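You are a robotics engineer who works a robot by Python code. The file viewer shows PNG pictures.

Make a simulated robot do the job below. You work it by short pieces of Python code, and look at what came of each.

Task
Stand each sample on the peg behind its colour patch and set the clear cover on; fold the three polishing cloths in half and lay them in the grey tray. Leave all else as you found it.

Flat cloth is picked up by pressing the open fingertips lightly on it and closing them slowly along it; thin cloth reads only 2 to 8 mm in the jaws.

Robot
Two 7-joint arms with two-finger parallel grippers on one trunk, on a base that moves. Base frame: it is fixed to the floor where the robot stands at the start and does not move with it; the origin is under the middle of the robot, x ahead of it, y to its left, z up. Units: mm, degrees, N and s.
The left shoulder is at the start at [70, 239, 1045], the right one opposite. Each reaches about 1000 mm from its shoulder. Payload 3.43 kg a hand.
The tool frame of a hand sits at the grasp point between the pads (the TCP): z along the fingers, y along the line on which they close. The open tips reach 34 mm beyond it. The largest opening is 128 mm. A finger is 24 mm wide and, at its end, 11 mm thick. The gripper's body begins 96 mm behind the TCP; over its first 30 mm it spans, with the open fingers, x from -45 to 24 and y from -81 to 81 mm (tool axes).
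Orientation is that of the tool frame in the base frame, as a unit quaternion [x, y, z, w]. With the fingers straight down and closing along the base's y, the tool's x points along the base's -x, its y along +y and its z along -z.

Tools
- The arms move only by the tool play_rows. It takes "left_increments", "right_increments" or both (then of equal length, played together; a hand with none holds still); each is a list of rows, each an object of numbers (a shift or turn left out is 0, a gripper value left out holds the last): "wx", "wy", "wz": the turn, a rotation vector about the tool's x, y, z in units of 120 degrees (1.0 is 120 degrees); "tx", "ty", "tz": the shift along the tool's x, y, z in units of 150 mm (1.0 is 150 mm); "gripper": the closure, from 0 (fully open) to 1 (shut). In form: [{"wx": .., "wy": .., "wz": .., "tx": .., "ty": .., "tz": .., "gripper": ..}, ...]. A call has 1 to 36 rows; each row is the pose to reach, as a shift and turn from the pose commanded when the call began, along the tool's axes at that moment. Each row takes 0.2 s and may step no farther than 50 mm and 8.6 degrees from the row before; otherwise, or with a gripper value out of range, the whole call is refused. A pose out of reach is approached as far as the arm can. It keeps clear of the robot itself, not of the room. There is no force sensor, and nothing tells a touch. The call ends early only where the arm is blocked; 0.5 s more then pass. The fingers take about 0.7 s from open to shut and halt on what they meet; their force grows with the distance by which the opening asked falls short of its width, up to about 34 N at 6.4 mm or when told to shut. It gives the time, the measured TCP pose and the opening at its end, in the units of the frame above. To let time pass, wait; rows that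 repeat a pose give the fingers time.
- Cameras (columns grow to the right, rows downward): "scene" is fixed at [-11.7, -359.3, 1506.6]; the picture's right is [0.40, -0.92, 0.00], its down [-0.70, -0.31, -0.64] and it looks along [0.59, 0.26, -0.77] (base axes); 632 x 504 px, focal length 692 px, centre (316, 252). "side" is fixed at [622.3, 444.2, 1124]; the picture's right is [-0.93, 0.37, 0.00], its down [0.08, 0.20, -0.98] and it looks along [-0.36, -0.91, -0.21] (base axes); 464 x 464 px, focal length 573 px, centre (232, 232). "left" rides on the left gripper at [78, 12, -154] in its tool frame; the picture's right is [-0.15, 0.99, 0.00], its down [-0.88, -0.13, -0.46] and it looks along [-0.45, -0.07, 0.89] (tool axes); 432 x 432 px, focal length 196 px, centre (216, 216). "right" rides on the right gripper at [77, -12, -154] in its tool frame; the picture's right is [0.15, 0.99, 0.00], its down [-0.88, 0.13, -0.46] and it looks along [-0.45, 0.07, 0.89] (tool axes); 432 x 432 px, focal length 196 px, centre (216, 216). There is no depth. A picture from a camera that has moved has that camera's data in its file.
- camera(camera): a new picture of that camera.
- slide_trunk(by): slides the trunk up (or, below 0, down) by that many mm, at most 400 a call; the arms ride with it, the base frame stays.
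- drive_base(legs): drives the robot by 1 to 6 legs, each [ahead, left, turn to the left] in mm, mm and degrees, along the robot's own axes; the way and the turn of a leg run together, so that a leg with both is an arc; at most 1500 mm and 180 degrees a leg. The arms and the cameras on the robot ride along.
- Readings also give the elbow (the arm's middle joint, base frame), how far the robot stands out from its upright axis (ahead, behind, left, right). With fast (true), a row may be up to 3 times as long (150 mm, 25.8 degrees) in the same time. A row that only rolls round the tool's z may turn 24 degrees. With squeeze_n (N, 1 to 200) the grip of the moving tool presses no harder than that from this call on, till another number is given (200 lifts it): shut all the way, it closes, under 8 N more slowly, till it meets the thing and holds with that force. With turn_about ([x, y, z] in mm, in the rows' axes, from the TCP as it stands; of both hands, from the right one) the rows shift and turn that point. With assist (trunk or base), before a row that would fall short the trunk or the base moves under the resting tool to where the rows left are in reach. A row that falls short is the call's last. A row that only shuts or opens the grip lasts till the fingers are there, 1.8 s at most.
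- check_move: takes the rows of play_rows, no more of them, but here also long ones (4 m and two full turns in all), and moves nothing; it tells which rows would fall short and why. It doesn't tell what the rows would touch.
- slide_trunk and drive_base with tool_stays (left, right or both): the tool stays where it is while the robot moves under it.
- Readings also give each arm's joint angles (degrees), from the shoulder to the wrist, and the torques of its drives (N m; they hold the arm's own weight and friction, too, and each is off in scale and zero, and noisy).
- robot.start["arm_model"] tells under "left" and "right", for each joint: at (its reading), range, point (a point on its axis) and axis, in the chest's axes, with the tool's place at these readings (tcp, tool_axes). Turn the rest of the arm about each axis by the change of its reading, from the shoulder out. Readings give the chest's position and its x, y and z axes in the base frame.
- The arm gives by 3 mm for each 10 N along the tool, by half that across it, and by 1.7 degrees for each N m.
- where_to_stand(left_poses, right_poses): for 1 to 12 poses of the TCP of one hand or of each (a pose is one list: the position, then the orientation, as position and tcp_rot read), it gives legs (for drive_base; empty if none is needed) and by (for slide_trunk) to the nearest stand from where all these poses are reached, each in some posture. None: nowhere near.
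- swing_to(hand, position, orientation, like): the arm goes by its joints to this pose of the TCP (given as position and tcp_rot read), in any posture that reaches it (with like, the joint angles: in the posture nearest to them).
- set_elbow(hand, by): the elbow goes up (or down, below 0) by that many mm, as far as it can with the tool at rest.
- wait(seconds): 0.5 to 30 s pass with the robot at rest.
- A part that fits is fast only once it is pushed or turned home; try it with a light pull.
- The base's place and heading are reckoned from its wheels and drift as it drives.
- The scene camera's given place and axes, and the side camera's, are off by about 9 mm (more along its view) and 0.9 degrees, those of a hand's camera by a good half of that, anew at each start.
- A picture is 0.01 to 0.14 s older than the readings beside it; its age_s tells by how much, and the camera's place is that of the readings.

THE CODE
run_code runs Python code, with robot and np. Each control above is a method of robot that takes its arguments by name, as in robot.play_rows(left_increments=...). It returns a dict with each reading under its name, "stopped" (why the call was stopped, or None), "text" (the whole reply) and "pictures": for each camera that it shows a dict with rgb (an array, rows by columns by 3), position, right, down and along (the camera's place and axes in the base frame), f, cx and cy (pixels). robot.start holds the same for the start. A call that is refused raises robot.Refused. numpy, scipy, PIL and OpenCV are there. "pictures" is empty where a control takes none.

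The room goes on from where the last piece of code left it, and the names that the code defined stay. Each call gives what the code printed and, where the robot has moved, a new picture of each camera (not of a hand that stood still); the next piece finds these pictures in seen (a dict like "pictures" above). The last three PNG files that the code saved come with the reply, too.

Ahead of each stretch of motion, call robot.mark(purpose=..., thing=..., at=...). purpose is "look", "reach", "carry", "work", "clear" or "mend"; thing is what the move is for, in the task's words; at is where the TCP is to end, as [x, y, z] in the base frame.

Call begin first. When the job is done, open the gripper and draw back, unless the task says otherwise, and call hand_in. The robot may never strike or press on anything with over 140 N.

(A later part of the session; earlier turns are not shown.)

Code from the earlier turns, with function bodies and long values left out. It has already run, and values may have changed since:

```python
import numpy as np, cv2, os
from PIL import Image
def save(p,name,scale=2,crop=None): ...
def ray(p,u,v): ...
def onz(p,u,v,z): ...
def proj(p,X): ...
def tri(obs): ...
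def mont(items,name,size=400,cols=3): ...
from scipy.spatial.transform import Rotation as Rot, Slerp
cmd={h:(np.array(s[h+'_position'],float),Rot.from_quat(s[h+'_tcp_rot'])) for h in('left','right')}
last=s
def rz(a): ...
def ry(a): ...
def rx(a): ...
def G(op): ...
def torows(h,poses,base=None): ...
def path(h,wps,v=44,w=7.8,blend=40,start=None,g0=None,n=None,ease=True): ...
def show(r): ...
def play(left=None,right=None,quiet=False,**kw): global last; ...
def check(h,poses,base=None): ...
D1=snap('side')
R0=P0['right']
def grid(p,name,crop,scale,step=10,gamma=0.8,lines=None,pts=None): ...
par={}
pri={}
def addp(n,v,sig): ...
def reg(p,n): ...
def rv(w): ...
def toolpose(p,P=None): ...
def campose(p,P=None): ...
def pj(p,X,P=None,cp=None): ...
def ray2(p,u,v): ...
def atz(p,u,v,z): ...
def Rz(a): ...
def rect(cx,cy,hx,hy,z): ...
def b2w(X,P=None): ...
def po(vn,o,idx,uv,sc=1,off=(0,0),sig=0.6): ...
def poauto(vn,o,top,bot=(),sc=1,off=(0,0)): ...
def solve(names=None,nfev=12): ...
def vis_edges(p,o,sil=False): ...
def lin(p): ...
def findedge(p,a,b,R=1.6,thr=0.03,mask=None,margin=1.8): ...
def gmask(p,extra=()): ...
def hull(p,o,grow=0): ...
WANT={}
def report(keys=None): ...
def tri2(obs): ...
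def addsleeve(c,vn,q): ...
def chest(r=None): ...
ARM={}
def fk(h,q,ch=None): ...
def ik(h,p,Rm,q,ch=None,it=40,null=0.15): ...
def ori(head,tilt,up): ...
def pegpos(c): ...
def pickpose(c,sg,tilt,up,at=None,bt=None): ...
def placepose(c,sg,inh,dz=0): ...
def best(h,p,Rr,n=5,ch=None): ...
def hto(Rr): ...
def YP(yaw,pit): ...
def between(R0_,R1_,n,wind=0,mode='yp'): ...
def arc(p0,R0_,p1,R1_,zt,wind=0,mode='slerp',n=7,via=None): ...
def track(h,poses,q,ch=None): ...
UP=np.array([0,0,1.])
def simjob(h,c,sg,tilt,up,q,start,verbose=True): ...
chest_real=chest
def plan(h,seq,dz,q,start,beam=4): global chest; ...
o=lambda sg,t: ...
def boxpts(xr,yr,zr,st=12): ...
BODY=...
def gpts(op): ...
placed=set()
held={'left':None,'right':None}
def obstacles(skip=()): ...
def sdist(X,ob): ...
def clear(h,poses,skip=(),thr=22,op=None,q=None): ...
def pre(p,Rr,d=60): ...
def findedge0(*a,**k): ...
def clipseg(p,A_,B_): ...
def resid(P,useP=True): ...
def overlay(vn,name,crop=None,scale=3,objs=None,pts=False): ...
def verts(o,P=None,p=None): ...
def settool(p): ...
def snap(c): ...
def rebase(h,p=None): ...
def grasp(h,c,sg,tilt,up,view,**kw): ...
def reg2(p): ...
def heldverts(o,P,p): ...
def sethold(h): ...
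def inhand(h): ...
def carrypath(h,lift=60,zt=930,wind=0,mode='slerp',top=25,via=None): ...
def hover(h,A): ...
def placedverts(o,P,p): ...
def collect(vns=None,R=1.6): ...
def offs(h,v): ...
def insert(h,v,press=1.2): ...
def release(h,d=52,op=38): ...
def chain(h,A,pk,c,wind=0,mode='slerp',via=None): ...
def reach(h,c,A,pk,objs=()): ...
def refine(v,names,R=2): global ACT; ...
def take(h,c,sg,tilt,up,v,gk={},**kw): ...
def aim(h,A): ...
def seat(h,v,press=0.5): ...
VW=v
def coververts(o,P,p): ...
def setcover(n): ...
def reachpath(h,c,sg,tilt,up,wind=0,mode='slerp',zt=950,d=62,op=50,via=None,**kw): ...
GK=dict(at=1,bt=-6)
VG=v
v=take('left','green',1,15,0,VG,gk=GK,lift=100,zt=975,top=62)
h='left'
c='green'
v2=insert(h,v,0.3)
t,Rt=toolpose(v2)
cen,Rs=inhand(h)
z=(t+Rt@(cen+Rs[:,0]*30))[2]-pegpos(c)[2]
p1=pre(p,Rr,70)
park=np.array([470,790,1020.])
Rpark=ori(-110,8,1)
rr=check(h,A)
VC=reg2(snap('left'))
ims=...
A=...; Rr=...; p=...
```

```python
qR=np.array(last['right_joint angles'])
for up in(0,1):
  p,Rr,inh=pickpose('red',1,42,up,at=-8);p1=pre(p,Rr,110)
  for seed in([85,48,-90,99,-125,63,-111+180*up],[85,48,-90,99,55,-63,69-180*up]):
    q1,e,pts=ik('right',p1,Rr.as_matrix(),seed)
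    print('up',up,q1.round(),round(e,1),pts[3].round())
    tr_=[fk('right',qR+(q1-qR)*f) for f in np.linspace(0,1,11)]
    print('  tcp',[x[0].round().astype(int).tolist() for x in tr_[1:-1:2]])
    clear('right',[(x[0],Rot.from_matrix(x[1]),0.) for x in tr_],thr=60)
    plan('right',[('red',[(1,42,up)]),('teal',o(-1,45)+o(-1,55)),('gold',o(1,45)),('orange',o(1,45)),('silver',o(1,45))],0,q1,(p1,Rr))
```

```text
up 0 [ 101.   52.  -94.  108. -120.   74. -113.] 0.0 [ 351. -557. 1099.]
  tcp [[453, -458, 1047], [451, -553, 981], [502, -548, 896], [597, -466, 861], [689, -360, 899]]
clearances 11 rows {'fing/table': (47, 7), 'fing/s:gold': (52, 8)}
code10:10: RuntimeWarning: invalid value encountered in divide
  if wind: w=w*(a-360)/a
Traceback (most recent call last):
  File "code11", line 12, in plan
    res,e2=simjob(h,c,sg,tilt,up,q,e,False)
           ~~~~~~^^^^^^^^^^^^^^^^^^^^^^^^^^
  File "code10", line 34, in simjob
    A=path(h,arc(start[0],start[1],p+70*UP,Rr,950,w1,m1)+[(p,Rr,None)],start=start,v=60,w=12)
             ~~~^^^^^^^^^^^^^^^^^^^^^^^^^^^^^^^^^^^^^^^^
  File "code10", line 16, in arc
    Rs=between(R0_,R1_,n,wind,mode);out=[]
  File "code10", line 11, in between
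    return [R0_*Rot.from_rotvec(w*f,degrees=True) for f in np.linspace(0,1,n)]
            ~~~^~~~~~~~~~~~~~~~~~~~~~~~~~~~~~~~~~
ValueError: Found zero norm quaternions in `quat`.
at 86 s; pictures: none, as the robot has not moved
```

```python
chest=chest_real
_between=between
def between(R0_,R1_,n,wind=0,mode='yp'):
    if (R0_.inv()*R1_).magnitude()<1e-3: return [R0_]*n
    return _between(R0_,R1_,n,wind,mode)
for up in(0,1):
  p,Rr,inh=pickpose('red',1,42,up,at=-8);p1=pre(p,Rr,110)
  for seed in([85,48,-90,99,-125,63,-111+180*up],[85,48,-90,99,55,-63,69-180*up]):
    q1,e,pts=ik('right',p1,Rr.as_matrix(),seed)
    print('up',up,q1.round(),round(e,1),pts[3].round())
    tr_=[fk('right',qR+(q1-qR)*f) for f in np.linspace(0,1,11)]
    print('  tcp',[x[0].round().astype(int).tolist() for x in tr_[1:-1:2]])
    clear('right',[(x[0],Rot.from_matrix(x[1]),0.) for x in tr_],thr=60)
    plan('right',[('red',[(1,42,up)]),('teal',o(-1,45)+o(-1,55)),('gold',o(1,45)),('orange',o(1,45)),('silver',o(1,45))],0,q1,(p1,Rr))
```

```text
up 0 [ 101.   52.  -94.  108. -120.   74. -113.] 0.0 [ 351. -557. 1099.]
  tcp [[453, -458, 1047], [451, -553, 981], [502, -548, 896], [597, -466, 861], [689, -360, 899]]
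clearances 11 rows {'fing/table': (47, 7), 'fing/s:gold': (52, 8)}
right dz 0 cost 102
    ('red', 1, 42, 0, 21, 13, ('slerp', 0, 'slerp', 0), [92, 49, -98, 100, -129, 64, -111], [88, -10, -90, 115, -127, 56, 51], 1034)
    ('teal', -1, 55, 0, 39, 6, ('yp', 0, 'yp', 0), [85, 98, -101, 133, -44, 56, 100], [101, -8, -92, 118, -108, 56, 50], 1042)
    ('gold', 1, 45, 0, 37, 15, ('slerp', 1, 'slerp', 1), [82, 67, -85, 97, -57, 58, 123], [92, 2, -91, 117, -116, 51, 41], 1021)
    ('orange', 1, 45, 0, 25, 11, ('slerp', 0, 'slerp', 0), [101, 1, -121, 64, -104, 93, -56], [95, 4, -93, 133, -126, 56, 59], 1079)
    ('silver', 1, 45, 1, 35, 10, ('slerp', 0, 'slerp', 1), [81, 48, -81, 76, -78, 49, -27], [96, 9, -95, 125, -118, 47, -135], 1005)
up 0 [ 95.  52. -85. 108.  58. -78.  64.] 0.0 [ 355. -557. 1074.]
  tcp [[472, -366, 1070], [540, -390, 1151], [629, -476, 1171], [728, -470, 1077], [754, -357, 971]]
clearances 11 rows {}
right dz 0 cost 115
    ('red', 1, 42, 0, 31, 13, ('slerp', 0, 'yp', 1), [84, 49, -86, 100, 49, -69, 64], [100, -10, -98, 115, 52, -45, -118], 1018)
    ('teal', -1, 55, 0, 39, 6, ('yp', 0, 'yp', 0), [80, 98, -96, 133, 136, -56, -81], [100, -8, -92, 118, 71, -57, -130], 1048)
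    ('gold', 1, 45, 0, 37, 15, ('slerp', 1, 'slerp', 1), [73, 66, -73, 97, 118, -62, -54], [91, 2, -91, 117, 64, -51, -139], 995)
    ('orange', 1, 45, 1, 28, 11, ('slerp', 0, 'slerp', 0), [98, 3, -113, 64, 69, -98, -58], [92, 4, -90, 133, 55, -59, 56], 1057)
    ('silver', 1, 45, 0, 35, 10, ('slerp', 0, 'slerp', 1), [78, 48, -75, 76, 99, -52, -26], [94, 9, -93, 125, 63, -49, -137], 989)
up 1 [  98.   53.  -90.  108. -121.   75.   66.] 0.0 [ 353. -557. 1088.]
  tcp [[453, -458, 1048], [451, -553, 983], [501, -551, 899], [595, -471, 863], [688, -364, 900]]
clearances 11 rows {'fing/s:gold': (25, 8), 'fing/table': (31, 7)}
right dz 0 cost 115
    ('red', 1, 42, 1, 31, 13, ('slerp', 0, 'yp', 1), [89, 49, -93, 100, -129, 66, 67], [100, -10, -98, 115, -128, 45, -117], 1040)
    ('teal', -1, 55, 1, 39, 6, ('yp', 0, 'yp', 0), [83, 98, -99, 133, -44, 56, -80], [102, -8, -93, 118, -108, 55, -129], 1044)
    ('gold', 1, 45, 1, 37, 15, ('slerp', 1, 'slerp', 1), [80, 67, -83, 97, -58, 59, -56], [95, 1, -94, 117, -116, 47, -137], 1016)
    ('orange', 1, 45, 0, 28, 11, ('slerp', 0, 'slerp', 0), [100, 2, -117, 64, -107, 95, -57], [94, 4, -93, 133, -126, 56, 58], 1077)
    ('silver', 1, 45, 1, 35, 10, ('slerp', 0, 'slerp', 1), [81, 48, -81, 76, -78, 49, -26], [96, 9, -95, 125, -118, 47, -135], 1005)
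up 1 [  98.   53.  -89.  108.   59.  -76. -114.] 0.0 [ 353. -557. 1086.]
  tcp [[471, -367, 1069], [538, -392, 1148], [629, -473, 1165], [729, -461, 1074], [754, -351, 970]]
clearances 11 rows {}
right dz 0 cost 102
    ('red', 1, 42, 1, 21, 13, ('slerp', 0, 'slerp', 0), [88, 50, -92, 100, 50, -66, -113], [85, -10, -88, 115, 53, -59, 49], 1012)
    ('teal', -1, 55, 1, 39, 6, ('yp', 0, 'yp', 0), [82, 98, -98, 133, 136, -56, 99], [99, -8, -91, 118, 71, -59, 49], 1046)
    ('gold', 1, 45, 1, 37, 15, ('slerp', 1, 'slerp', 1), [74, 66, -75, 97, 119, -61, 126], [87, 1, -87, 117, 63, -56, 38], 1001)
    ('orange', 1, 45, 1, 25, 11, ('slerp', 0, 'slerp', 0), [100, 2, -117, 64, 73, -95, -57], [92, 4, -91, 133, 55, -59, 56], 1060)
    ('silver', 1, 45, 0, 35, 10, ('slerp', 0, 'slerp', 1), [78, 48, -75, 76, 99, -52, -26], [94, 9, -93, 125, 63, -49, -137], 989)
at 86 s; pictures: none, as the robot has not moved
```

```python
print('green top',tri2([(D1,53,128),(R0,80,198)]))
print('wood table corner',atz(D1,267,290,800).round(),atz(D1,267,290,760).round(),[atz(R0,u,v,800).round() for u,v in((103,0),(106,200))])
for z in(780,800,820): print(z,atz(D1,27,297,z).round(),atz(D1,166,264,z).round(),atz(D1,0,308,z).round(),atz(R0,104,100,z).round())
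p,Rr,inh=pickpose('red',1,42,1,at=-8);p1=pre(p,Rr,90)
q1,e,pts=ik('right',p1,Rr.as_matrix(),[90,53,-85,108,59,-76,-114]);print(q1.round(),pts[3].round())
for f in np.linspace(0,1,11):
    x,Rm,pts,_=fk('right',qR+(q1-qR)*f);X=np.r_[BODY,gpts(128)]@Rm.T+x
    print(x.round(),'min',X.min(0).round(),'max',X.max(0).round(),'elbow',pts[3].round())
```

```text
green top (array([ 506.5, -514.9, 1071.9]), [[28.9, 15.4], [-13.5, 54.2]])
wood table corner [ 187. -477.  800.] [ 133. -591.  760.] [array([ 249., -590.,  800.]), array([ 584., -623.,  800.])]
780 [ 603. -649.  780.] [ 296. -790.  780.] [ 650. -601.  780.] [ 383. -614.  780.]
800 [ 604. -586.  800.] [ 315. -719.  800.] [ 649. -541.  800.] [ 383. -604.  800.]
820 [ 606. -522.  820.] [ 334. -647.  820.] [ 647. -480.  820.] [ 383. -594.  820.]
[  95.   52.  -88.  107.   57.  -75. -115.] [ 357. -555. 1071.]
[ 457. -380. 1055.] min [ 359. -463. 1021.] max [ 505. -297. 1335.] elbow [ 176. -568. 1298.]
[ 472. -368. 1068.] min [ 338. -521. 1005.] max [ 506. -285. 1340.] elbow [ 123. -604. 1263.]
[ 502. -369. 1102.] min [ 333. -593. 1023.] max [ 549. -299. 1310.] elbow [  87. -632. 1214.]
[ 540. -394. 1142.] min [ 327. -628. 1059.] max [ 594. -354. 1264.] elbow [  71. -652. 1157.]
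[ 583. -436. 1164.] min [ 334. -653. 1076.] max [ 637. -378. 1247.] elbow [  77. -663. 1100.]
[ 632. -475. 1156.] min [ 361. -645. 1053.] max [ 684. -400. 1221.] elbow [ 103. -665. 1050.]
[ 685. -489. 1117.] min [ 401. -608. 1026.] max [ 734. -408. 1195.] elbow [ 146. -659. 1015.]
[ 732. -466. 1060.] min [ 449. -569. 1012.] max [ 776. -386. 1163.] elbow [ 200. -643.  997.]
[ 760. -413. 1001.] min [ 479. -511.  972.] max [ 801. -333. 1148.] elbow [ 258. -621. 1001.]
[ 760. -355.  953.] min [ 502. -447.  915.] max [ 797. -274. 1138.] elbow [ 312. -591. 1027.]
[ 732. -316.  924.] min [ 513. -397.  891.] max [ 772. -221. 1157.] elbow [ 357. -555. 1071.]
at 86 s; pictures: none, as the robot has not moved
```

```python
robot.mark(purpose='reach',thing='red sample',at=p.round().tolist())
r=robot.swing_to(hand='right',position=p1.round(1).tolist(),orientation=Rr.as_quat().round(5).tolist(),like=q1.round(1).tolist())
last=r;cmd['right']=(p1,Rr);show(r)
v=reg2(rebase('right'));WANT[v['id']]=(['s:red','s:silver','s:orange','f:+','f:-'],[])
overlay(v['id'],'a.png');VR=v
S3=reg2(snap('scene'));WANT[S3['id']]=(['s:silver','s:orange','s:red','s:gold','s:teal','cv:1'],[]);overlay(S3['id'],'b.png',(360,80,600,290),4)
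```

```text
t 93.1 stopped None
left [470.2, 789.7, 1021.4] err [ 0.2 -0.3  1.4] 0.3 open 38.0 q [-32.3, 125.1, -1.6, 40.8, -38.1, 96.9, -148.7] elb [229.0, 591.0, 1232.0]
right [732.2, -316.1, 924.2] err [0.5 0.1 0.3] 0.2 open 128.0 q [94.6, 52.3, -87.1, 108.0, 56.8, -76.2, -114.5] elb [357.0, -558.0, 1067.0]
at 93 s; pictures: scene, right, side, a.png, b.png
```

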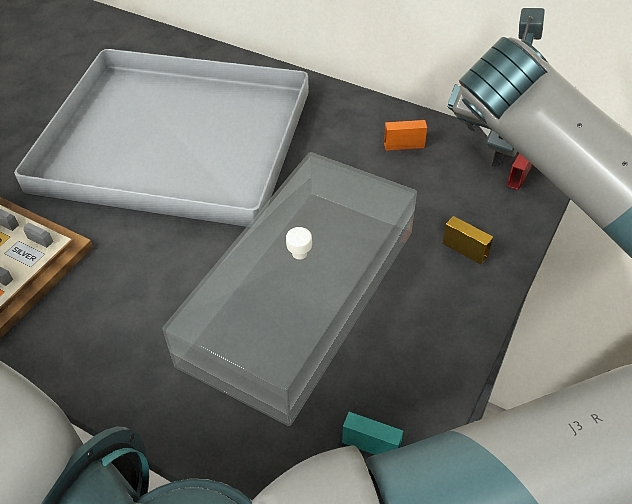

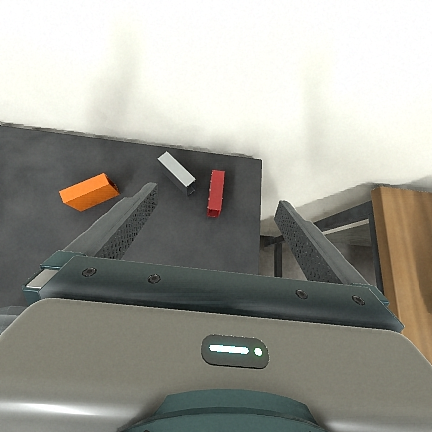

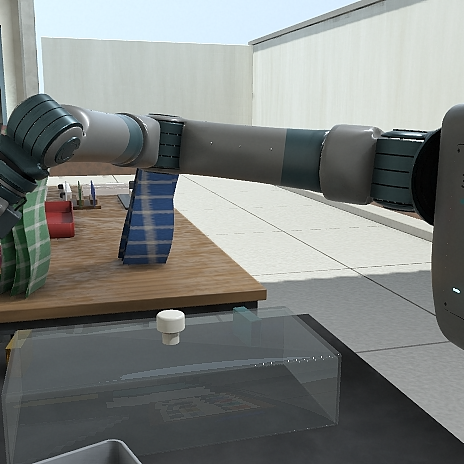

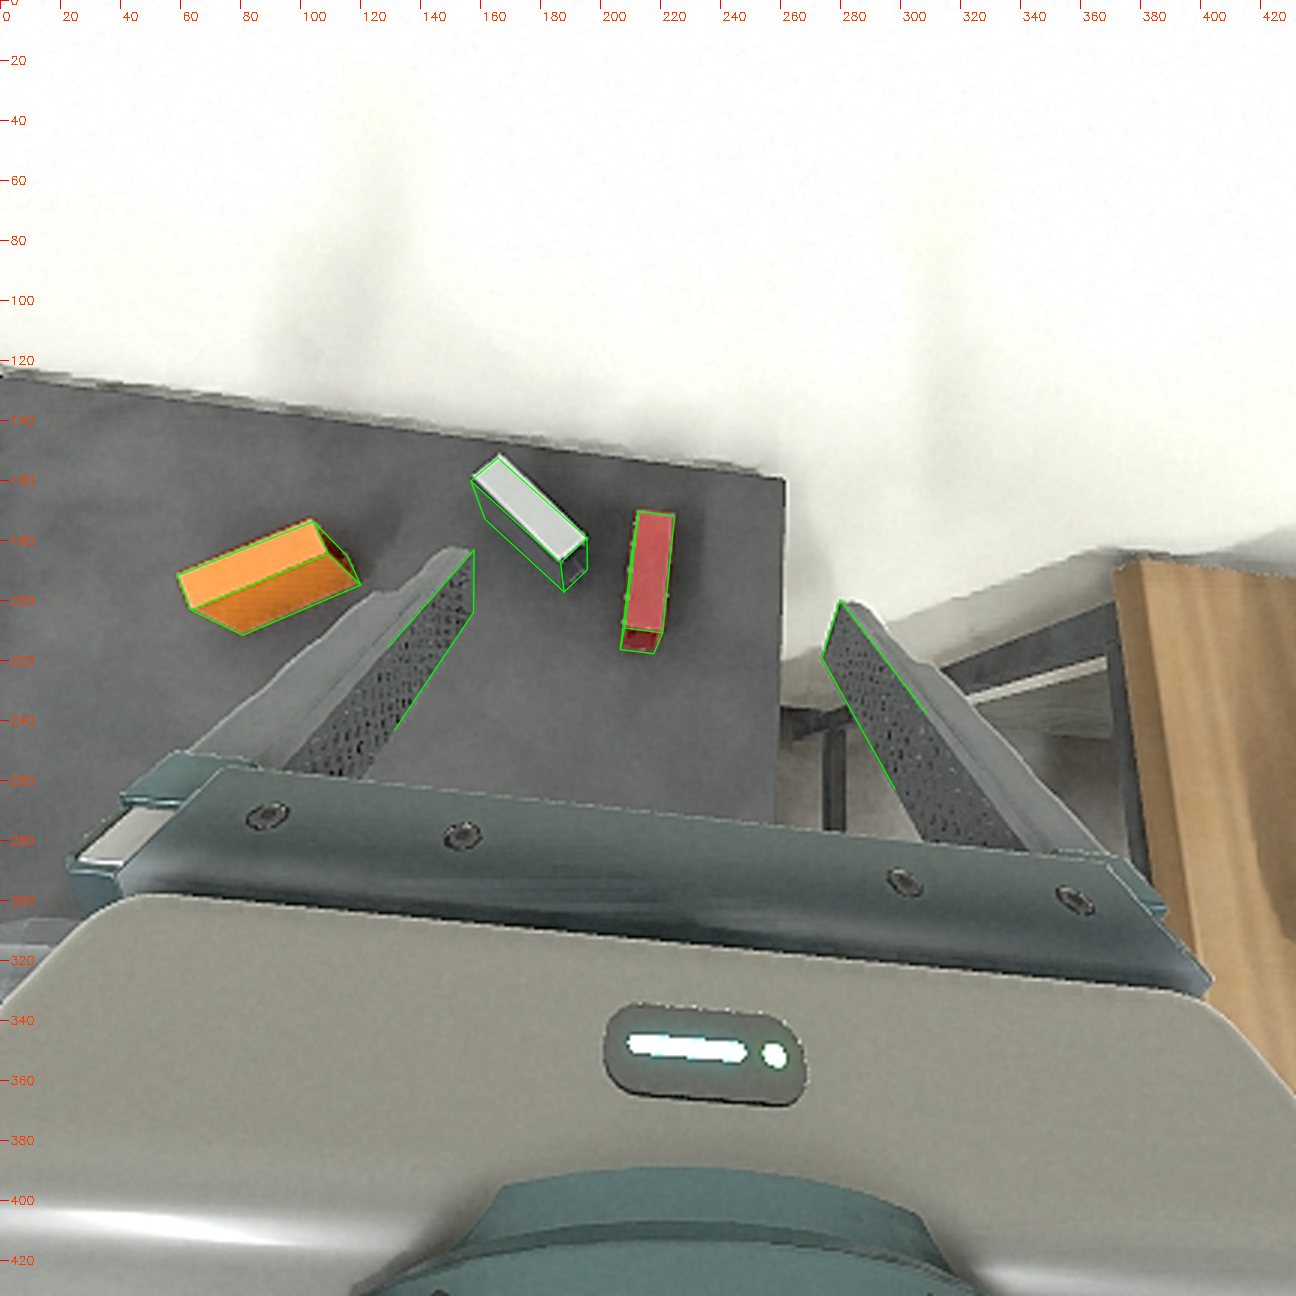

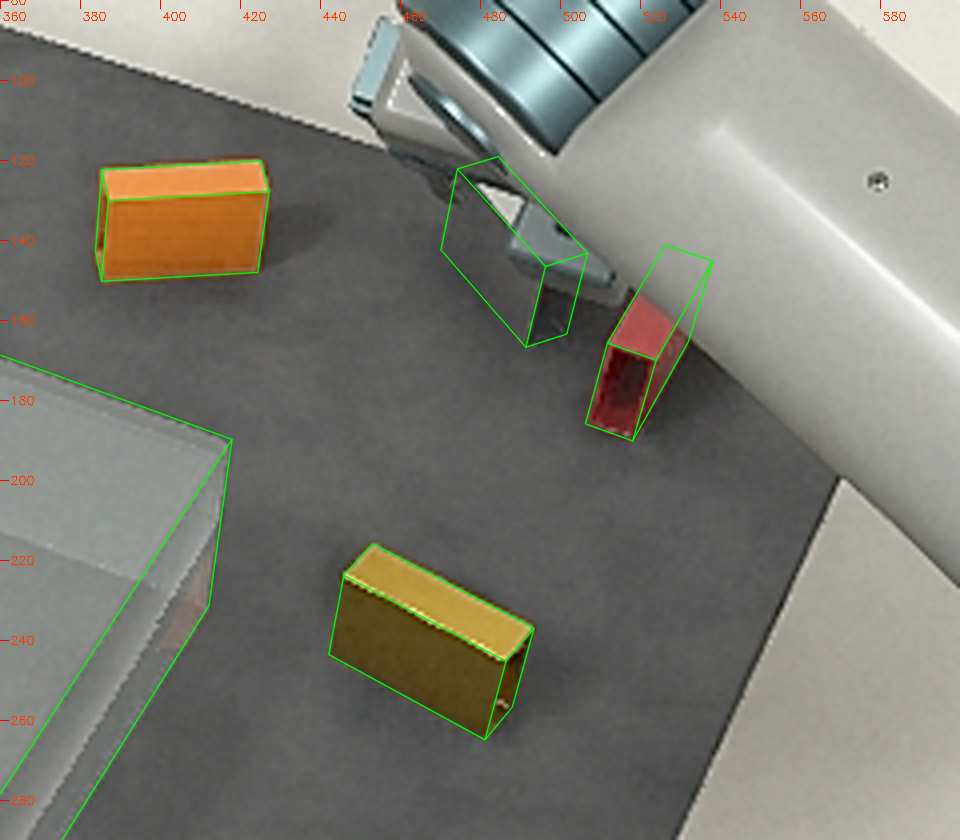

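```python
del WANT[S3['id']]
vn=VR['id']
for it in range(2):
    collect([vn,'R0'],R=2);sd=solve(['c_right','v_R0','v_'+vn,'s:silver','s:red','s:orange','s:gold','s:teal'],nfev=6)
report(['c_right','v_R0','v_'+vn,'s:silver','s:red','s:orange','s:gold','s:teal'])
GK=dict(at=-8)
p,Rr,inh=pickpose('red',1,42,1,**GK);p1=pre(p,Rr,52)
A=[(a,b,G(36)) for a,b,g in path('right',[(p1,Rr,None)],v=16)]
clear('right',A+[(p1+(p-p1)*f,Rr,G(36)) for f in(.33,.66,1)])
assert chain('right',A,(p,Rr,inh),'red')
v=reach('right','red',A,(p,Rr,inh),['s:silver','s:orange'])
refine(v,['s:red','s:silver']);overlay(v['id'],'a.png',(140,130,290,260),7)
```

```text
c_right [-1.58 -0.93 -7.05  0.09 -0.27  0.19] [0.24 0.26 0.18 0.06 0.06 0.04]
v_R0 [-0.   -0.02 -0.09 -0.01  0.03 -0.02] [0.26 0.22 0.24 0.04 0.05 0.04]
v_R24 [-0.38 -0.22 -0.15 -0.01  0.04 -0.02] [0.21 0.18 0.26 0.05 0.06 0.05]
s:silver [ 824.49 -265.7    44.83] [0.2  0.16 0.34]
s:red [ 794.38 -323.24   -5.93] [0.12 0.07 0.16]
s:orange [ 791.48 -145.65  -61.6 ] [0.12 0.09 0.24]
s:gold [ 623.39 -290.18   75.13] [0.04 0.04 0.1 ]
s:teal [ 315.12 -274.78  -87.58] [0.06 0.05 0.16]
clearances 7 rows {'fing/table': (7, 6), 'fing/s:red': (9, 6), 'fing/s:silver': (9, 6)}
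every row is in reach
t 94.6 stopped None
left [470.2, 789.7, 1021.4] err [ 0.2 -0.3  1.4] 0.3 open 38.0 q [-32.3, 125.1, -1.6, 40.8, -38.1, 96.9, -148.7] elb [229.0, 591.0, 1232.0]
right [744.0, -318.2, 887.7] err [-1.3 -0.1 -0.7] 0.4 open 35.8 q [91.2, 51.9, -88.0, 105.8, 54.4, -72.3, -115.2] elb [360.0, -557.0, 1050.0]
s:red [ 794.4 -323.2   -5.9] change [-0.  0.  0.]
s:silver [ 824.6 -265.6   44.9] change [0.1 0.1 0.1]
v [-0.54 -0.12 -0.11  0.01  0.02 -0.  ] edges 203
at 95 s; pictures: scene, right, side, a.png
```

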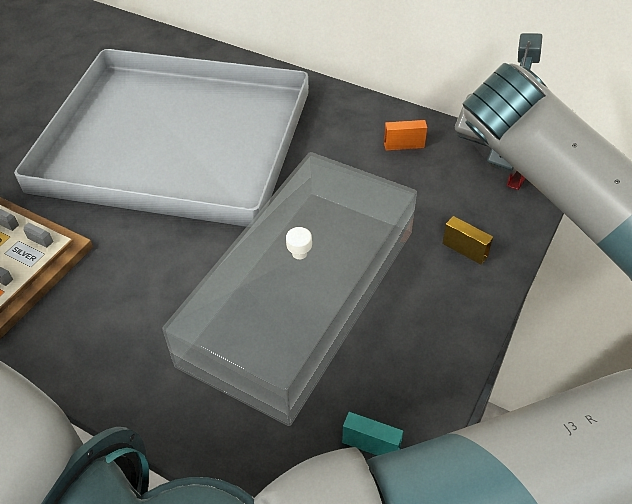

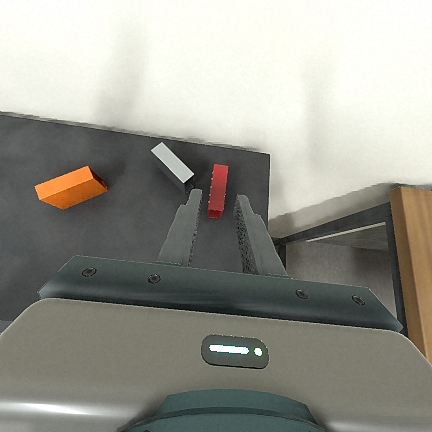

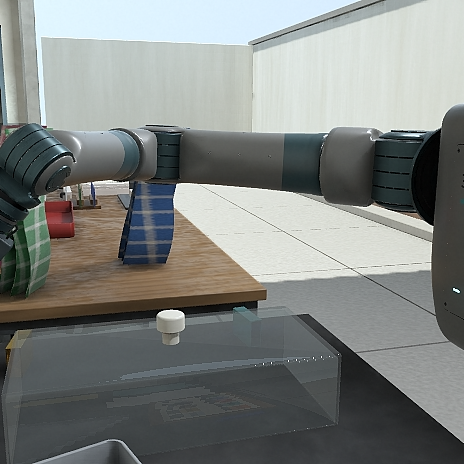

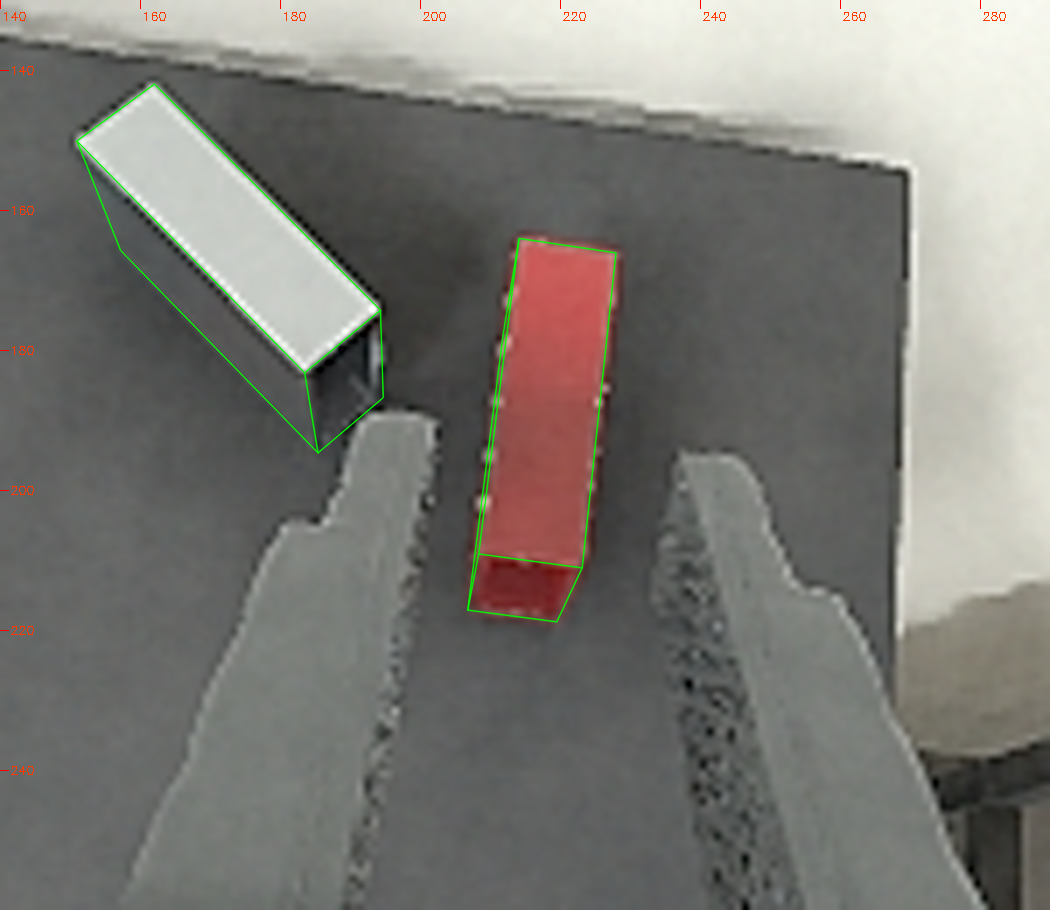

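```python
v=take('right','red',1,42,1,v,gk=GK,lift=70,zt=985,top=55)
```

```text
t 97.4 stopped None
left [470.2, 789.7, 1021.4] err [ 0.2 -0.3  1.4] 0.3 open 38.0 q [-32.3, 125.1, -1.6, 40.9, -38.1, 96.9, -148.7] elb [229.0, 591.0, 1232.0]
right [763.6, -319.7, 840.0] err [-0.7  0.3  0. ] 0.3 open 17.0 q [86.7, 50.3, -89.1, 102.0, 49.8, -68.0, -114.1] elb [369.0, -548.0, 1026.0]
in hand [ 9.  -0.1 35.7] planned [ 9.3 -0.  35.6]
clearances 23 rows {'held/peg:red': (11, 22), 'fing/s:silver': (16, 0), 'held/table': (21, 0), 'held/s:blue': (22, 22)}
every row is in reach
t 102.8 stopped None
left [470.4, 790.1, 1021.5] err [0.4 0.1 1.5] 0.3 open 38.0 q [-31.8, 125.1, -1.9, 41.8, -38.3, 96.4, -148.1] elb [227.0, 591.0, 1236.0]
right [334.2, 335.1, 915.9] err [-3.  -0.6 -0.8] 0.4 open 17.0 q [80.9, -11.5, -78.5, 116.1, 55.5, -69.6, 42.9] elb [479.0, -123.0, 986.0]
v [ 0.08 -1.28 -0.98 -0.17  0.36 -0.03] edges 511
bottom rel peg (board axes) [-2.8 -1.8 31.2] lean [-0.07 -0.37] yaw 0.22
at 103 s; pictures: scene, right, side, a.png
```

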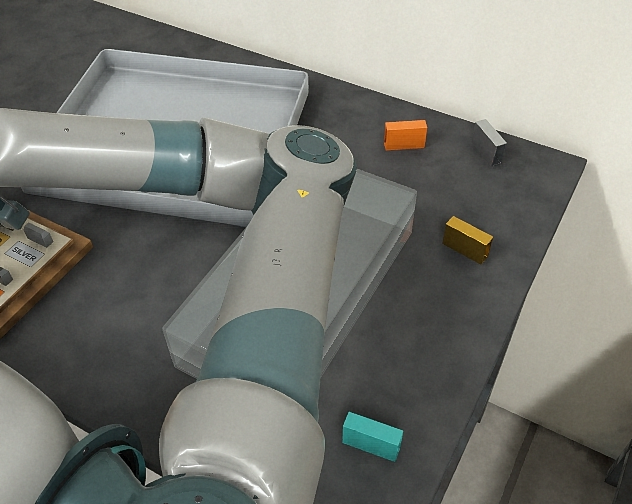

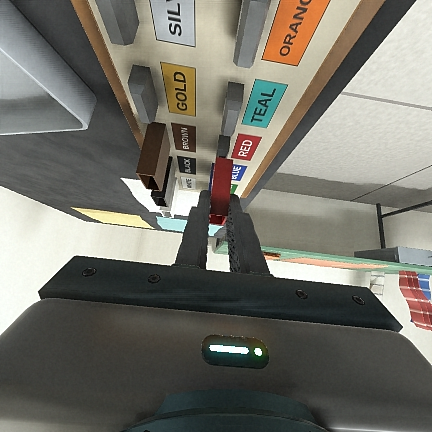

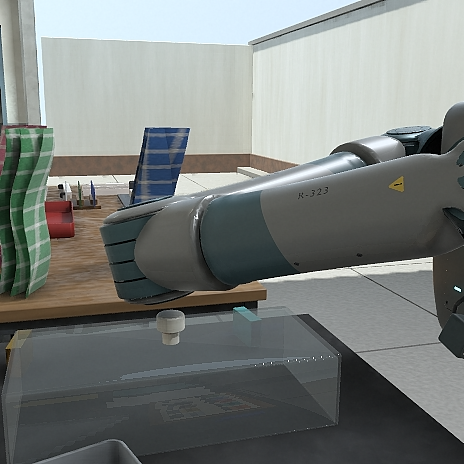

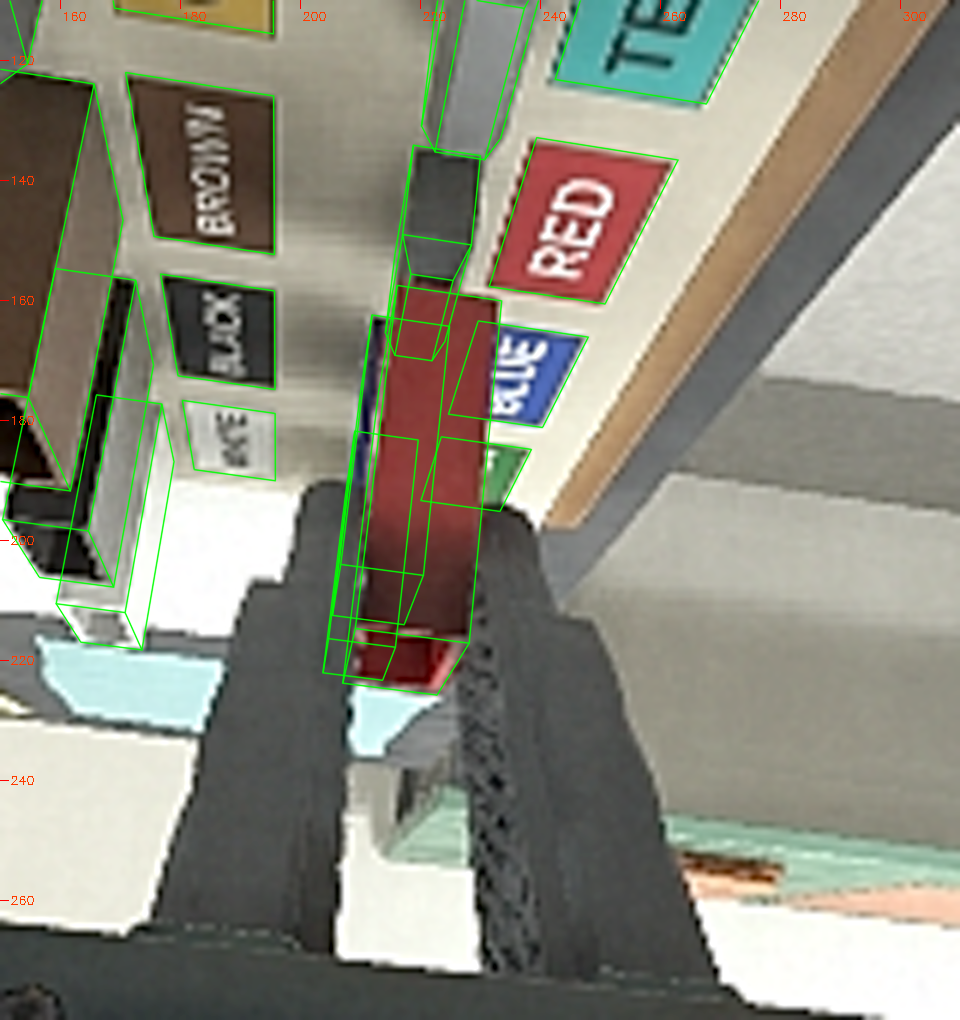

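```python
robot.mark(purpose='carry',thing='red sample',at=placepose('red',1,inhand('right'))[0].round().tolist())
r=robot.set_elbow(hand='right',by=80);last=r;show(r)
v0=v;v=reg2(snap('right'));WANT[v['id']]=WANT[v0['id']]
refine(v,[])
RV=[k for k in WANT if k[0]=='R']
for it in range(2):
    collect(RV);sd=solve(['c_right','k_right']+['v_'+k for k in RV],nfev=6)
report(['c_right','k_right']+['v_'+k for k in RV]);offs('right',v)
overlay(v['id'],'a.png',(80,0,340,240),5,objs=WANT[v['id']][0])
```

```text
t 104.0 stopped None
left [470.6, 790.2, 1021.2] err [0.6 0.2 1.2] 0.3 open 38.0 q [-31.9, 125.3, -1.7, 41.2, -38.2, 96.9, -148.4] elb [228.0, 590.0, 1233.0]
right [334.6, 335.2, 916.2] err [-2.6 -0.5 -0.5] 0.4 open 17.0 q [93.2, -9.9, -86.3, 116.0, 58.1, -57.6, 51.7] elb [486.0, -133.0, 1066.0]
v [-0.19 -1.66 -0.83 -0.13  0.3   0.  ] edges 545
c_right [-1.91 -0.96 -6.17  0.12 -0.17  0.35] [0.14 0.17 0.27 0.04 0.04 0.03]
k_right [-0.007  0.001] [0. 0.]
v_R0 [ 0.47 -0.42 -0.78 -0.09 -0.02 -0.  ] [0.23 0.2  0.25 0.04 0.04 0.04]
v_R24 [-0.6  -0.05 -0.51 -0.04  0.06  0.08] [0.18 0.15 0.23 0.05 0.06 0.04]
v_R26 [-0.76 -0.06 -0.37 -0.01  0.04  0.09] [0.16 0.12 0.21 0.05 0.06 0.04]
v_R27 [ 0.07 -1.7  -0.81 -0.04  0.24  0.01] [0.09 0.15 0.13 0.04 0.04 0.04]
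v_R28 [ 0.01 -1.66 -0.68 -0.04  0.23  0.03] [0.09 0.15 0.13 0.04 0.04 0.04]
bottom rel peg (board axes) [-2.3 -1.9 31.8] lean [ 0.04 -0.27] yaw 0.26
at 104 s; pictures: scene, side, a.png
```

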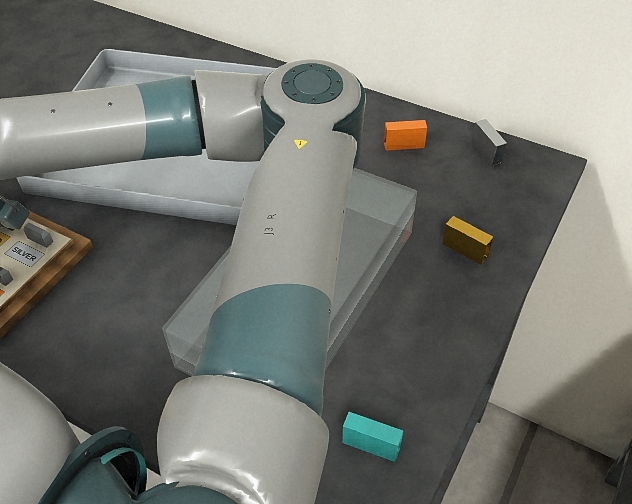

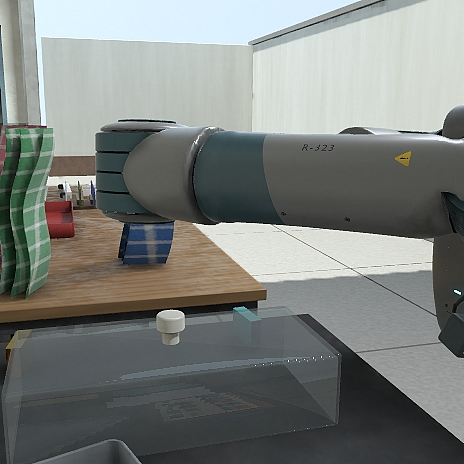

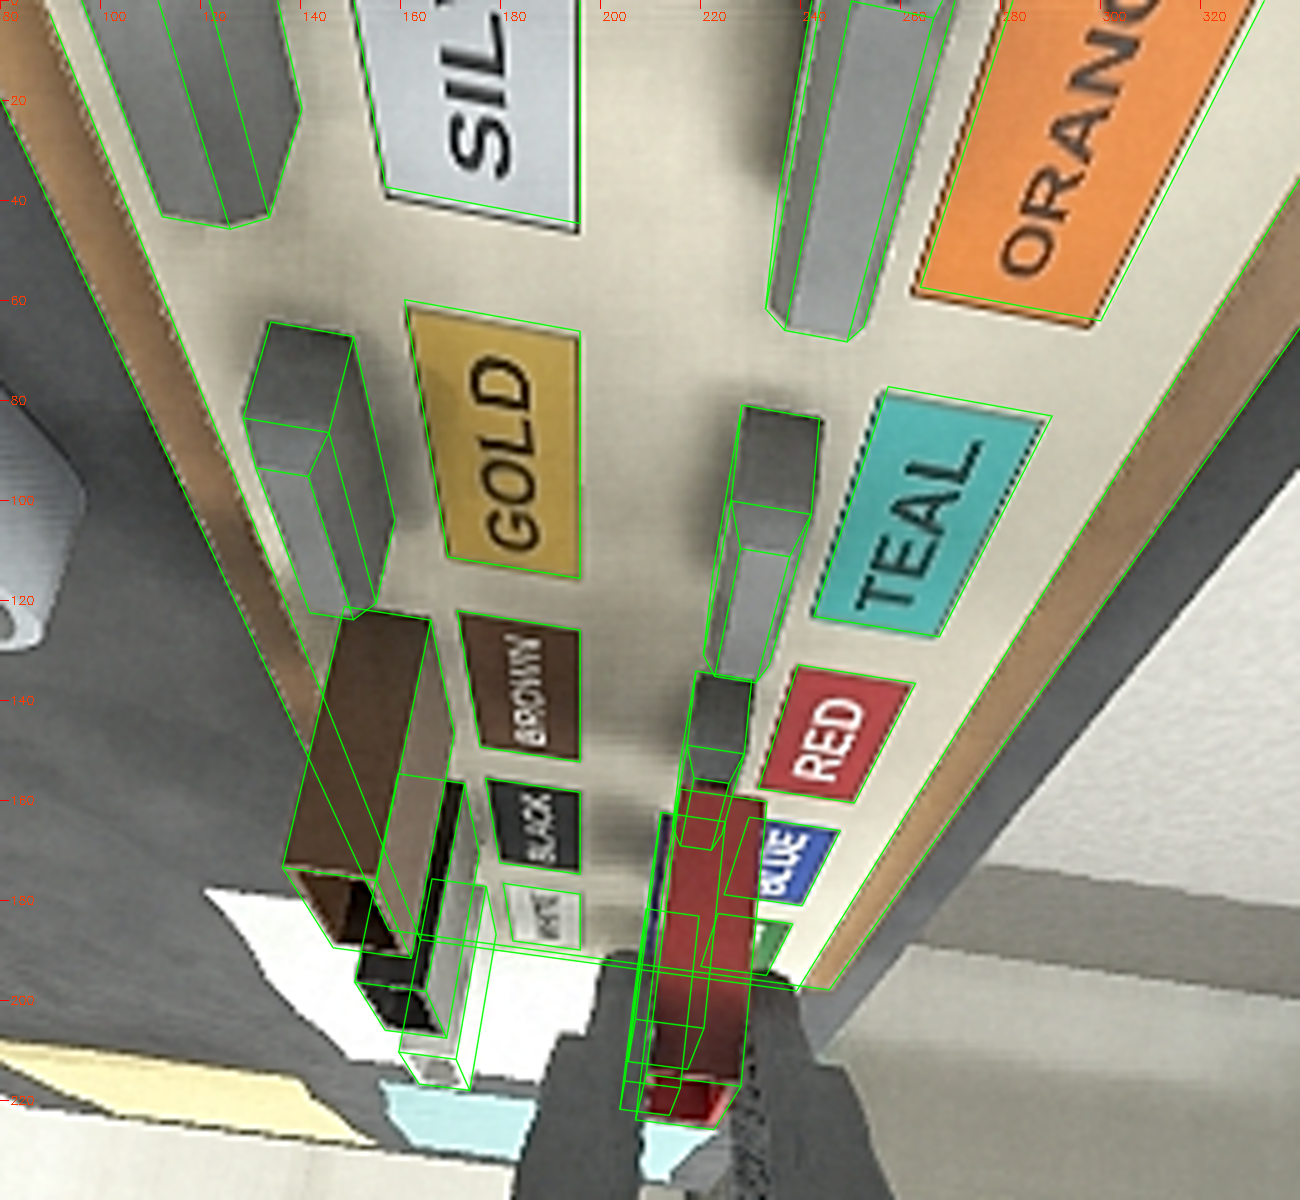

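```python
print(held['right'][0], sorted(placed), last['right_position'], last['right_opening'])
addp('pz',0.3,0.5)
_verts1=verts
def verts(o,P=None,p=None):
    V=_verts1(o,P,p)
    if o[:6]=='patch:': V=V+[0,0,(P or par)['pz'][0]]
    return V
BV=[k for k in WANT if k[0] in 'LR' and 'plate' in WANT[k][0]]
for it in range(2):
    collect(RV,R=2);sd=solve(['pz','c_right','k_right','patch','peg','plate','wood','board']+['v_'+k for k in set(RV+BV)],nfev=5)
report(['pz','c_right','k_right','patch','peg','plate','board','v_'+v['id']]);offs('right',v)
overlay(v['id'],'a.png',(180,60,300,240),6,objs=['h:red','peg:red','peg:teal','patch:red','patch:teal'])
```

```text
red ['black', 'blue', 'brown', 'green', 'white'] [334.6, 335.2, 916.2] 17.0
pz [0.07] [0.05]
c_right [-1.52 -1.02 -6.43  0.09 -0.27  0.27] [0.15 0.17 0.28 0.04 0.04 0.03]
k_right [-0.006  0.001] [0. 0.]
patch [ 12.68  23.87  61.73 -46.42  24.92] [0.02 0.02 0.03 0.04 0.04]
peg [ 6.07 16.88 26.88 18.54 24.19  2.46] [0.02 0.04 0.03 0.14 0.13 0.09]
plate [ 73.32 158.83  23.63] [0.05 0.08 0.07]
board [358.26 354.25  -5.6 ] [0.05 0.07 0.02]
v_R28 [-0.32 -1.78 -0.59 -0.02  0.11 -0.  ] [0.1  0.16 0.14 0.04 0.04 0.04]
bottom rel peg (board axes) [-2.1 -2.1 31.8] lean [ 0.16 -0.25] yaw 0.22
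at 104 s; pictures: a.png
```

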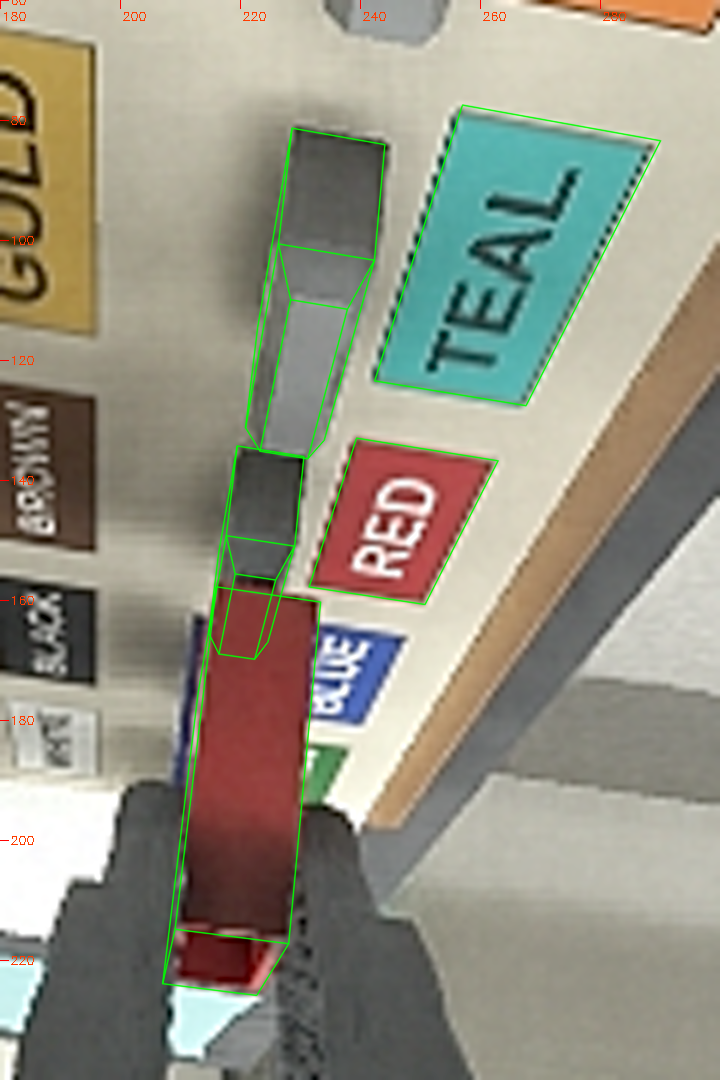

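```python
par['v_'+v['id']][1]=-1.2
v2=insert('right',v,0.5)
overlay(v2['id'],'a.png',(150,110,300,250),7,objs=['h:red','peg:teal','patch:red','patch:teal','p:brown','p:blue'])
```

```text
t 105.7 stopped None
left [470.3, 790.0, 1021.6] err [0.3 0.  1.6] 0.3 open 38.0 q [-31.9, 125.3, -1.7, 41.2, -38.2, 96.9, -148.4] elb [228.0, 590.0, 1233.0]
right [336.8, 336.1, 885.1] err [-0.3 -0.8  1.2] 0.4 open 17.0 q [89.6, -9.7, -89.2, 115.9, 53.8, -56.5, 51.9] elb [487.0, -135.0, 1038.0]
dtorque [-1.21 -2.03 -1.55  0.24  0.08 -0.35 -0.1 ]
bottom rel peg (board axes) [-0.5 -0.1  0.7] lean [-0.17  0.17] yaw 0.24
at 106 s; pictures: scene, right, side, a.png
```

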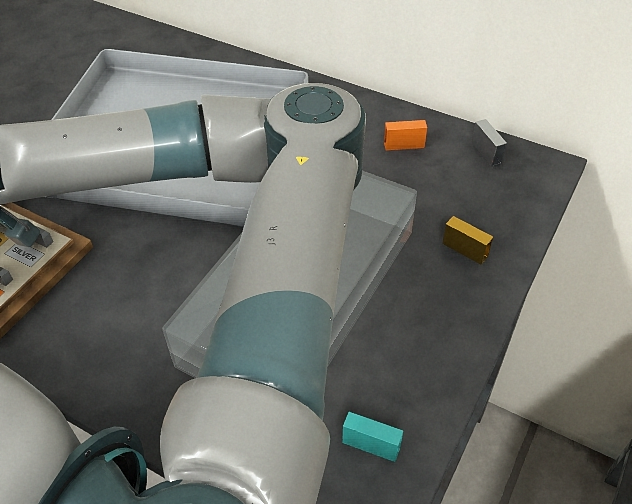

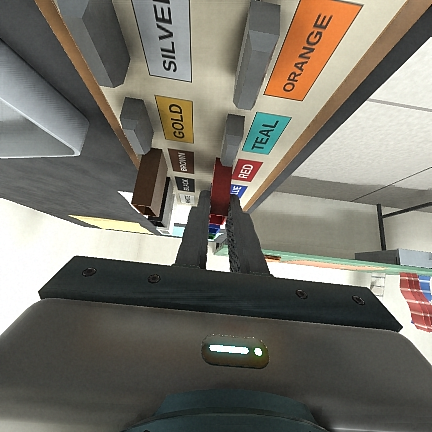

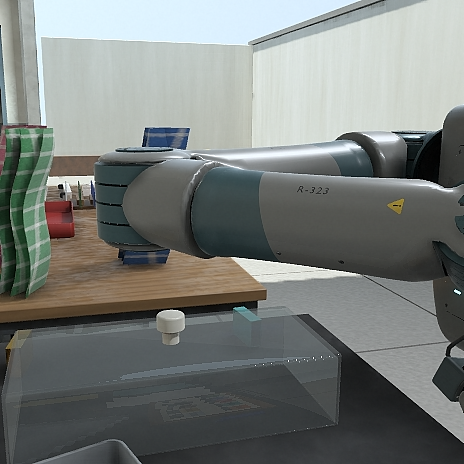

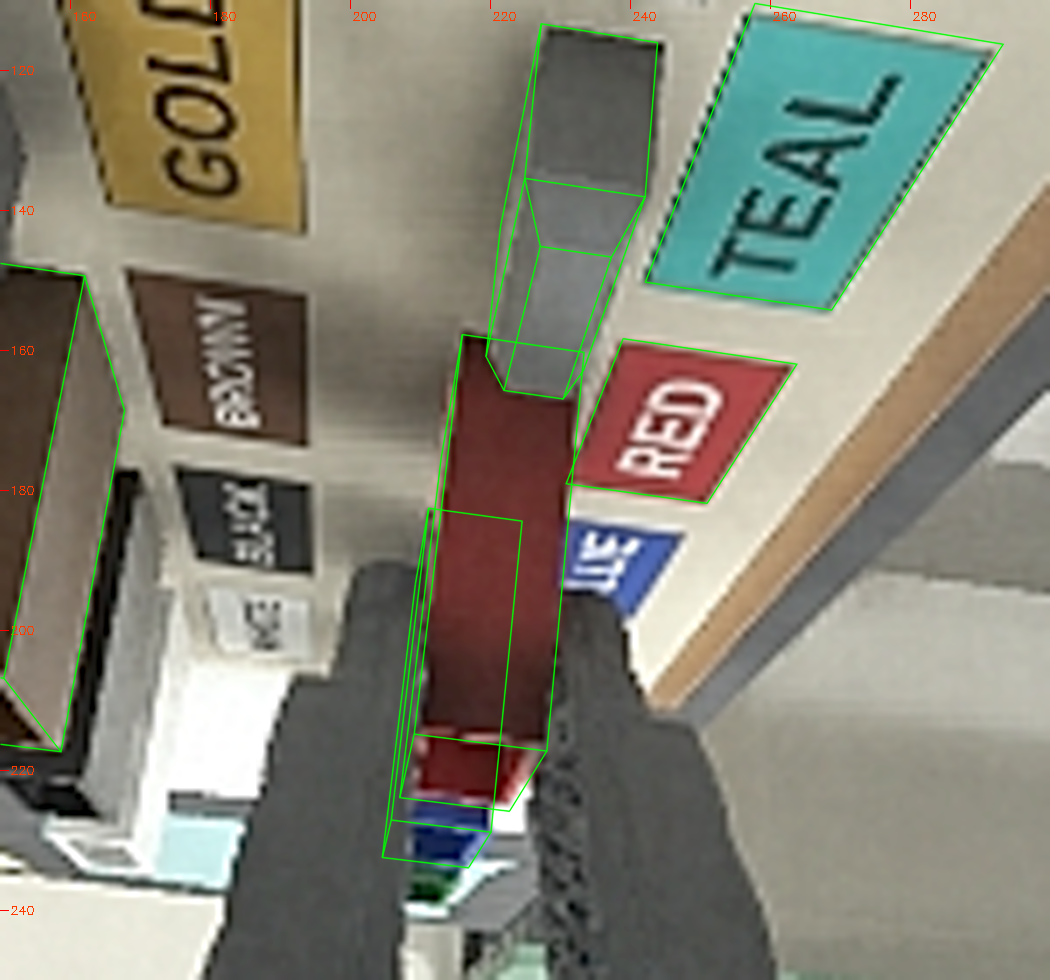

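```python
inhR=held['right'][1]
release('right')
def simq(h,poses,q,null=0.0,sub=3,start=None):
    q=np.array(q,float);x,Rm,_,_=fk(h,q);p0=(start or poses[0])[0];out=[];prev=(x,Rot.from_matrix(Rm));lo,hi=ARM[h]['lim'].T
    for p,Rr,g in poses:
        for f in np.arange(1,sub+1)/sub:
            pi=prev[0]+(p-prev[0])*f;Ri=prev[1]*Rot.from_rotvec((prev[1].inv()*Rr).as_rotvec()*f)
            q,e,pts=ik(h,pi,Ri.as_matrix(),q,it=6,null=null)
        prev=(p,Rr);out.append((q,e,pts))
    return out
qa=[86.7,50.3,-89.1,102.0,49.8,-68.0,-114.1];x,Rm,_,_=fk('right',qa);st=(x,Rot.from_matrix(Rm))
pp,Rp=placepose('red',1,inhR,33)
B=path('right',[(x+70*UP,st[1],None)]+arc(x+70*UP,st[1],pp+55*UP,Rp,985)+[(pp,Rp,None)],blend=30,start=st)
for nl in(0,.01,.03,.1): o_=simq('right',B,qa,nl);print(nl,o_[-1][0].round(),o_[-1][2][3].round())
print('true [80.9,-11.5,-78.5,116.1,55.5,-69.6,42.9] elbow 479 -123 986')
qn=np.array(last['right_joint angles'])
for tilt in(45,55):
  for up in(1,0):
    p,Rr,inh=pickpose('teal',-1,tilt,up);p1=pre(p,Rr,62);pp,Rp=placepose('teal',1,inh,33)
    for m1,w1 in(('slerp',0),('slerp',1),('yp',0),('yp',1)):
        if up==1 and (m1,w1)!=('slerp',0): continue
        A=path('right',arc(*cmd['right'],p1,Rr,985,w1,m1,via=[110,0,0]));o1=simq('right',A+[(p,Rr,None)],qn)
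        if max(x[1] for x in o1)>3: print(tilt,up,m1,w1,'reach fails');continue
        for m2,w2 in(('slerp',0),('slerp',1),('yp',0),('yp',1)):
            B=path('right',[(p+60*UP,Rr,None)]+arc(p+60*UP,Rr,pp+55*UP,Rp,985,w2,m2,via=[110,0,0])+[(pp,Rp,None)],start=(p,Rr));o2=simq('right',B,o1[-1][0])
            if max(x[1] for x in o2)<3: print(tilt,up,m1,w1,m2,w2,len(A),len(B),o1[-1][0].round(),o2[-1][0].round(),'elbow min',round(min(x[2][3][2] for x in o1+o2)),o2[-1][2][3].round())
```

```text
released red None 38.0
0 [ 82. -11. -78. 116.  56. -68.  43.] [ 481. -123.  988.]
0.01 [ 85. -10. -81. 116.  57. -65.  45.] [ 485. -127. 1011.]
0.03 [ 89. -10. -84. 116.  58. -61.  48.] [ 487. -131. 1040.]
0.1 [ 93.  -9. -87. 116.  58. -56.  52.] [ 487. -133. 1068.]
true [80.9,-11.5,-78.5,116.1,55.5,-69.6,42.9] elbow 479 -123 986
45 1 slerp 0 slerp 0 24 26 [ 67.  97. -77. 138. 126. -57. 113.] [ 91.  -4. -84. 124.  61. -63.  51.] elbow min 1038 [ 495. -175. 1054.]
45 1 slerp 0 yp 0 24 29 [ 67.  97. -77. 138. 126. -57. 113.] [ 82.  -5. -77. 124.  60. -72.  45.] elbow min 993 [ 491. -165.  993.]
45 0 slerp 0 slerp 0 18 26 [ 71.  97. -81. 138. 126. -58. -67.] [  93.   -4.  -85.  124.   61.  -61. -128.] elbow min 1048 [ 495. -176. 1067.]
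45 0 slerp 0 yp 0 18 29 [ 71.  97. -81. 138. 126. -58. -67.] [  84.   -5.  -78.  124.   60.  -70. -134.] elbow min 1005 [ 493. -167. 1005.]
45 0 slerp 1 reach fails
45 0 yp 0 slerp 0 18 26 [ 71.  97. -81. 138. 126. -58. -67.] [  93.   -4.  -85.  124.   61.  -61. -128.] elbow min 1048 [ 495. -176. 1067.]
45 0 yp 0 yp 0 18 29 [ 71.  97. -81. 138. 126. -58. -67.] [  84.   -5.  -78.  124.   60.  -70. -134.] elbow min 1005 [ 493. -167. 1005.]
45 0 yp 1 reach fails
55 1 slerp 0 slerp 0 24 26 [ 61.  99. -79. 133. 139. -54.  96.] [ 94.  -8. -81. 117.  74. -69.  45.] elbow min 1021 [ 488. -145. 1079.]
55 1 slerp 0 yp 0 24 29 [ 61.  99. -79. 133. 139. -54.  96.] [ 85. -10. -74. 117.  70. -80.  41.] elbow min 1013 [ 486. -131. 1013.]
55 0 slerp 0 slerp 0 18 26 [ 65.  99. -82. 133. 139. -54. -84.] [  96.   -8.  -82.  117.   74.  -67. -134.] elbow min 1030 [ 488. -146. 1090.]
55 0 slerp 0 yp 0 18 29 [ 65.  99. -82. 133. 139. -54. -84.] [  86.   -9.  -75.  117.   70.  -79. -138.] elbow min 1023 [ 487. -133. 1023.]
55 0 slerp 1 reach fails
55 0 yp 0 slerp 0 18 26 [ 65.  99. -82. 133. 139. -54. -84.] [  96.   -8.  -82.  117.   74.  -67. -134.] elbow min 1030 [ 488. -146. 1090.]
55 0 yp 0 yp 0 18 29 [ 65.  99. -82. 133. 139. -54. -84.] [  86.   -9.  -75.  117.   70.  -79. -138.] elbow min 1023 [ 487. -133. 1023.]
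55 0 yp 1 reach fails
at 107 s; pictures: scene, right, side
```

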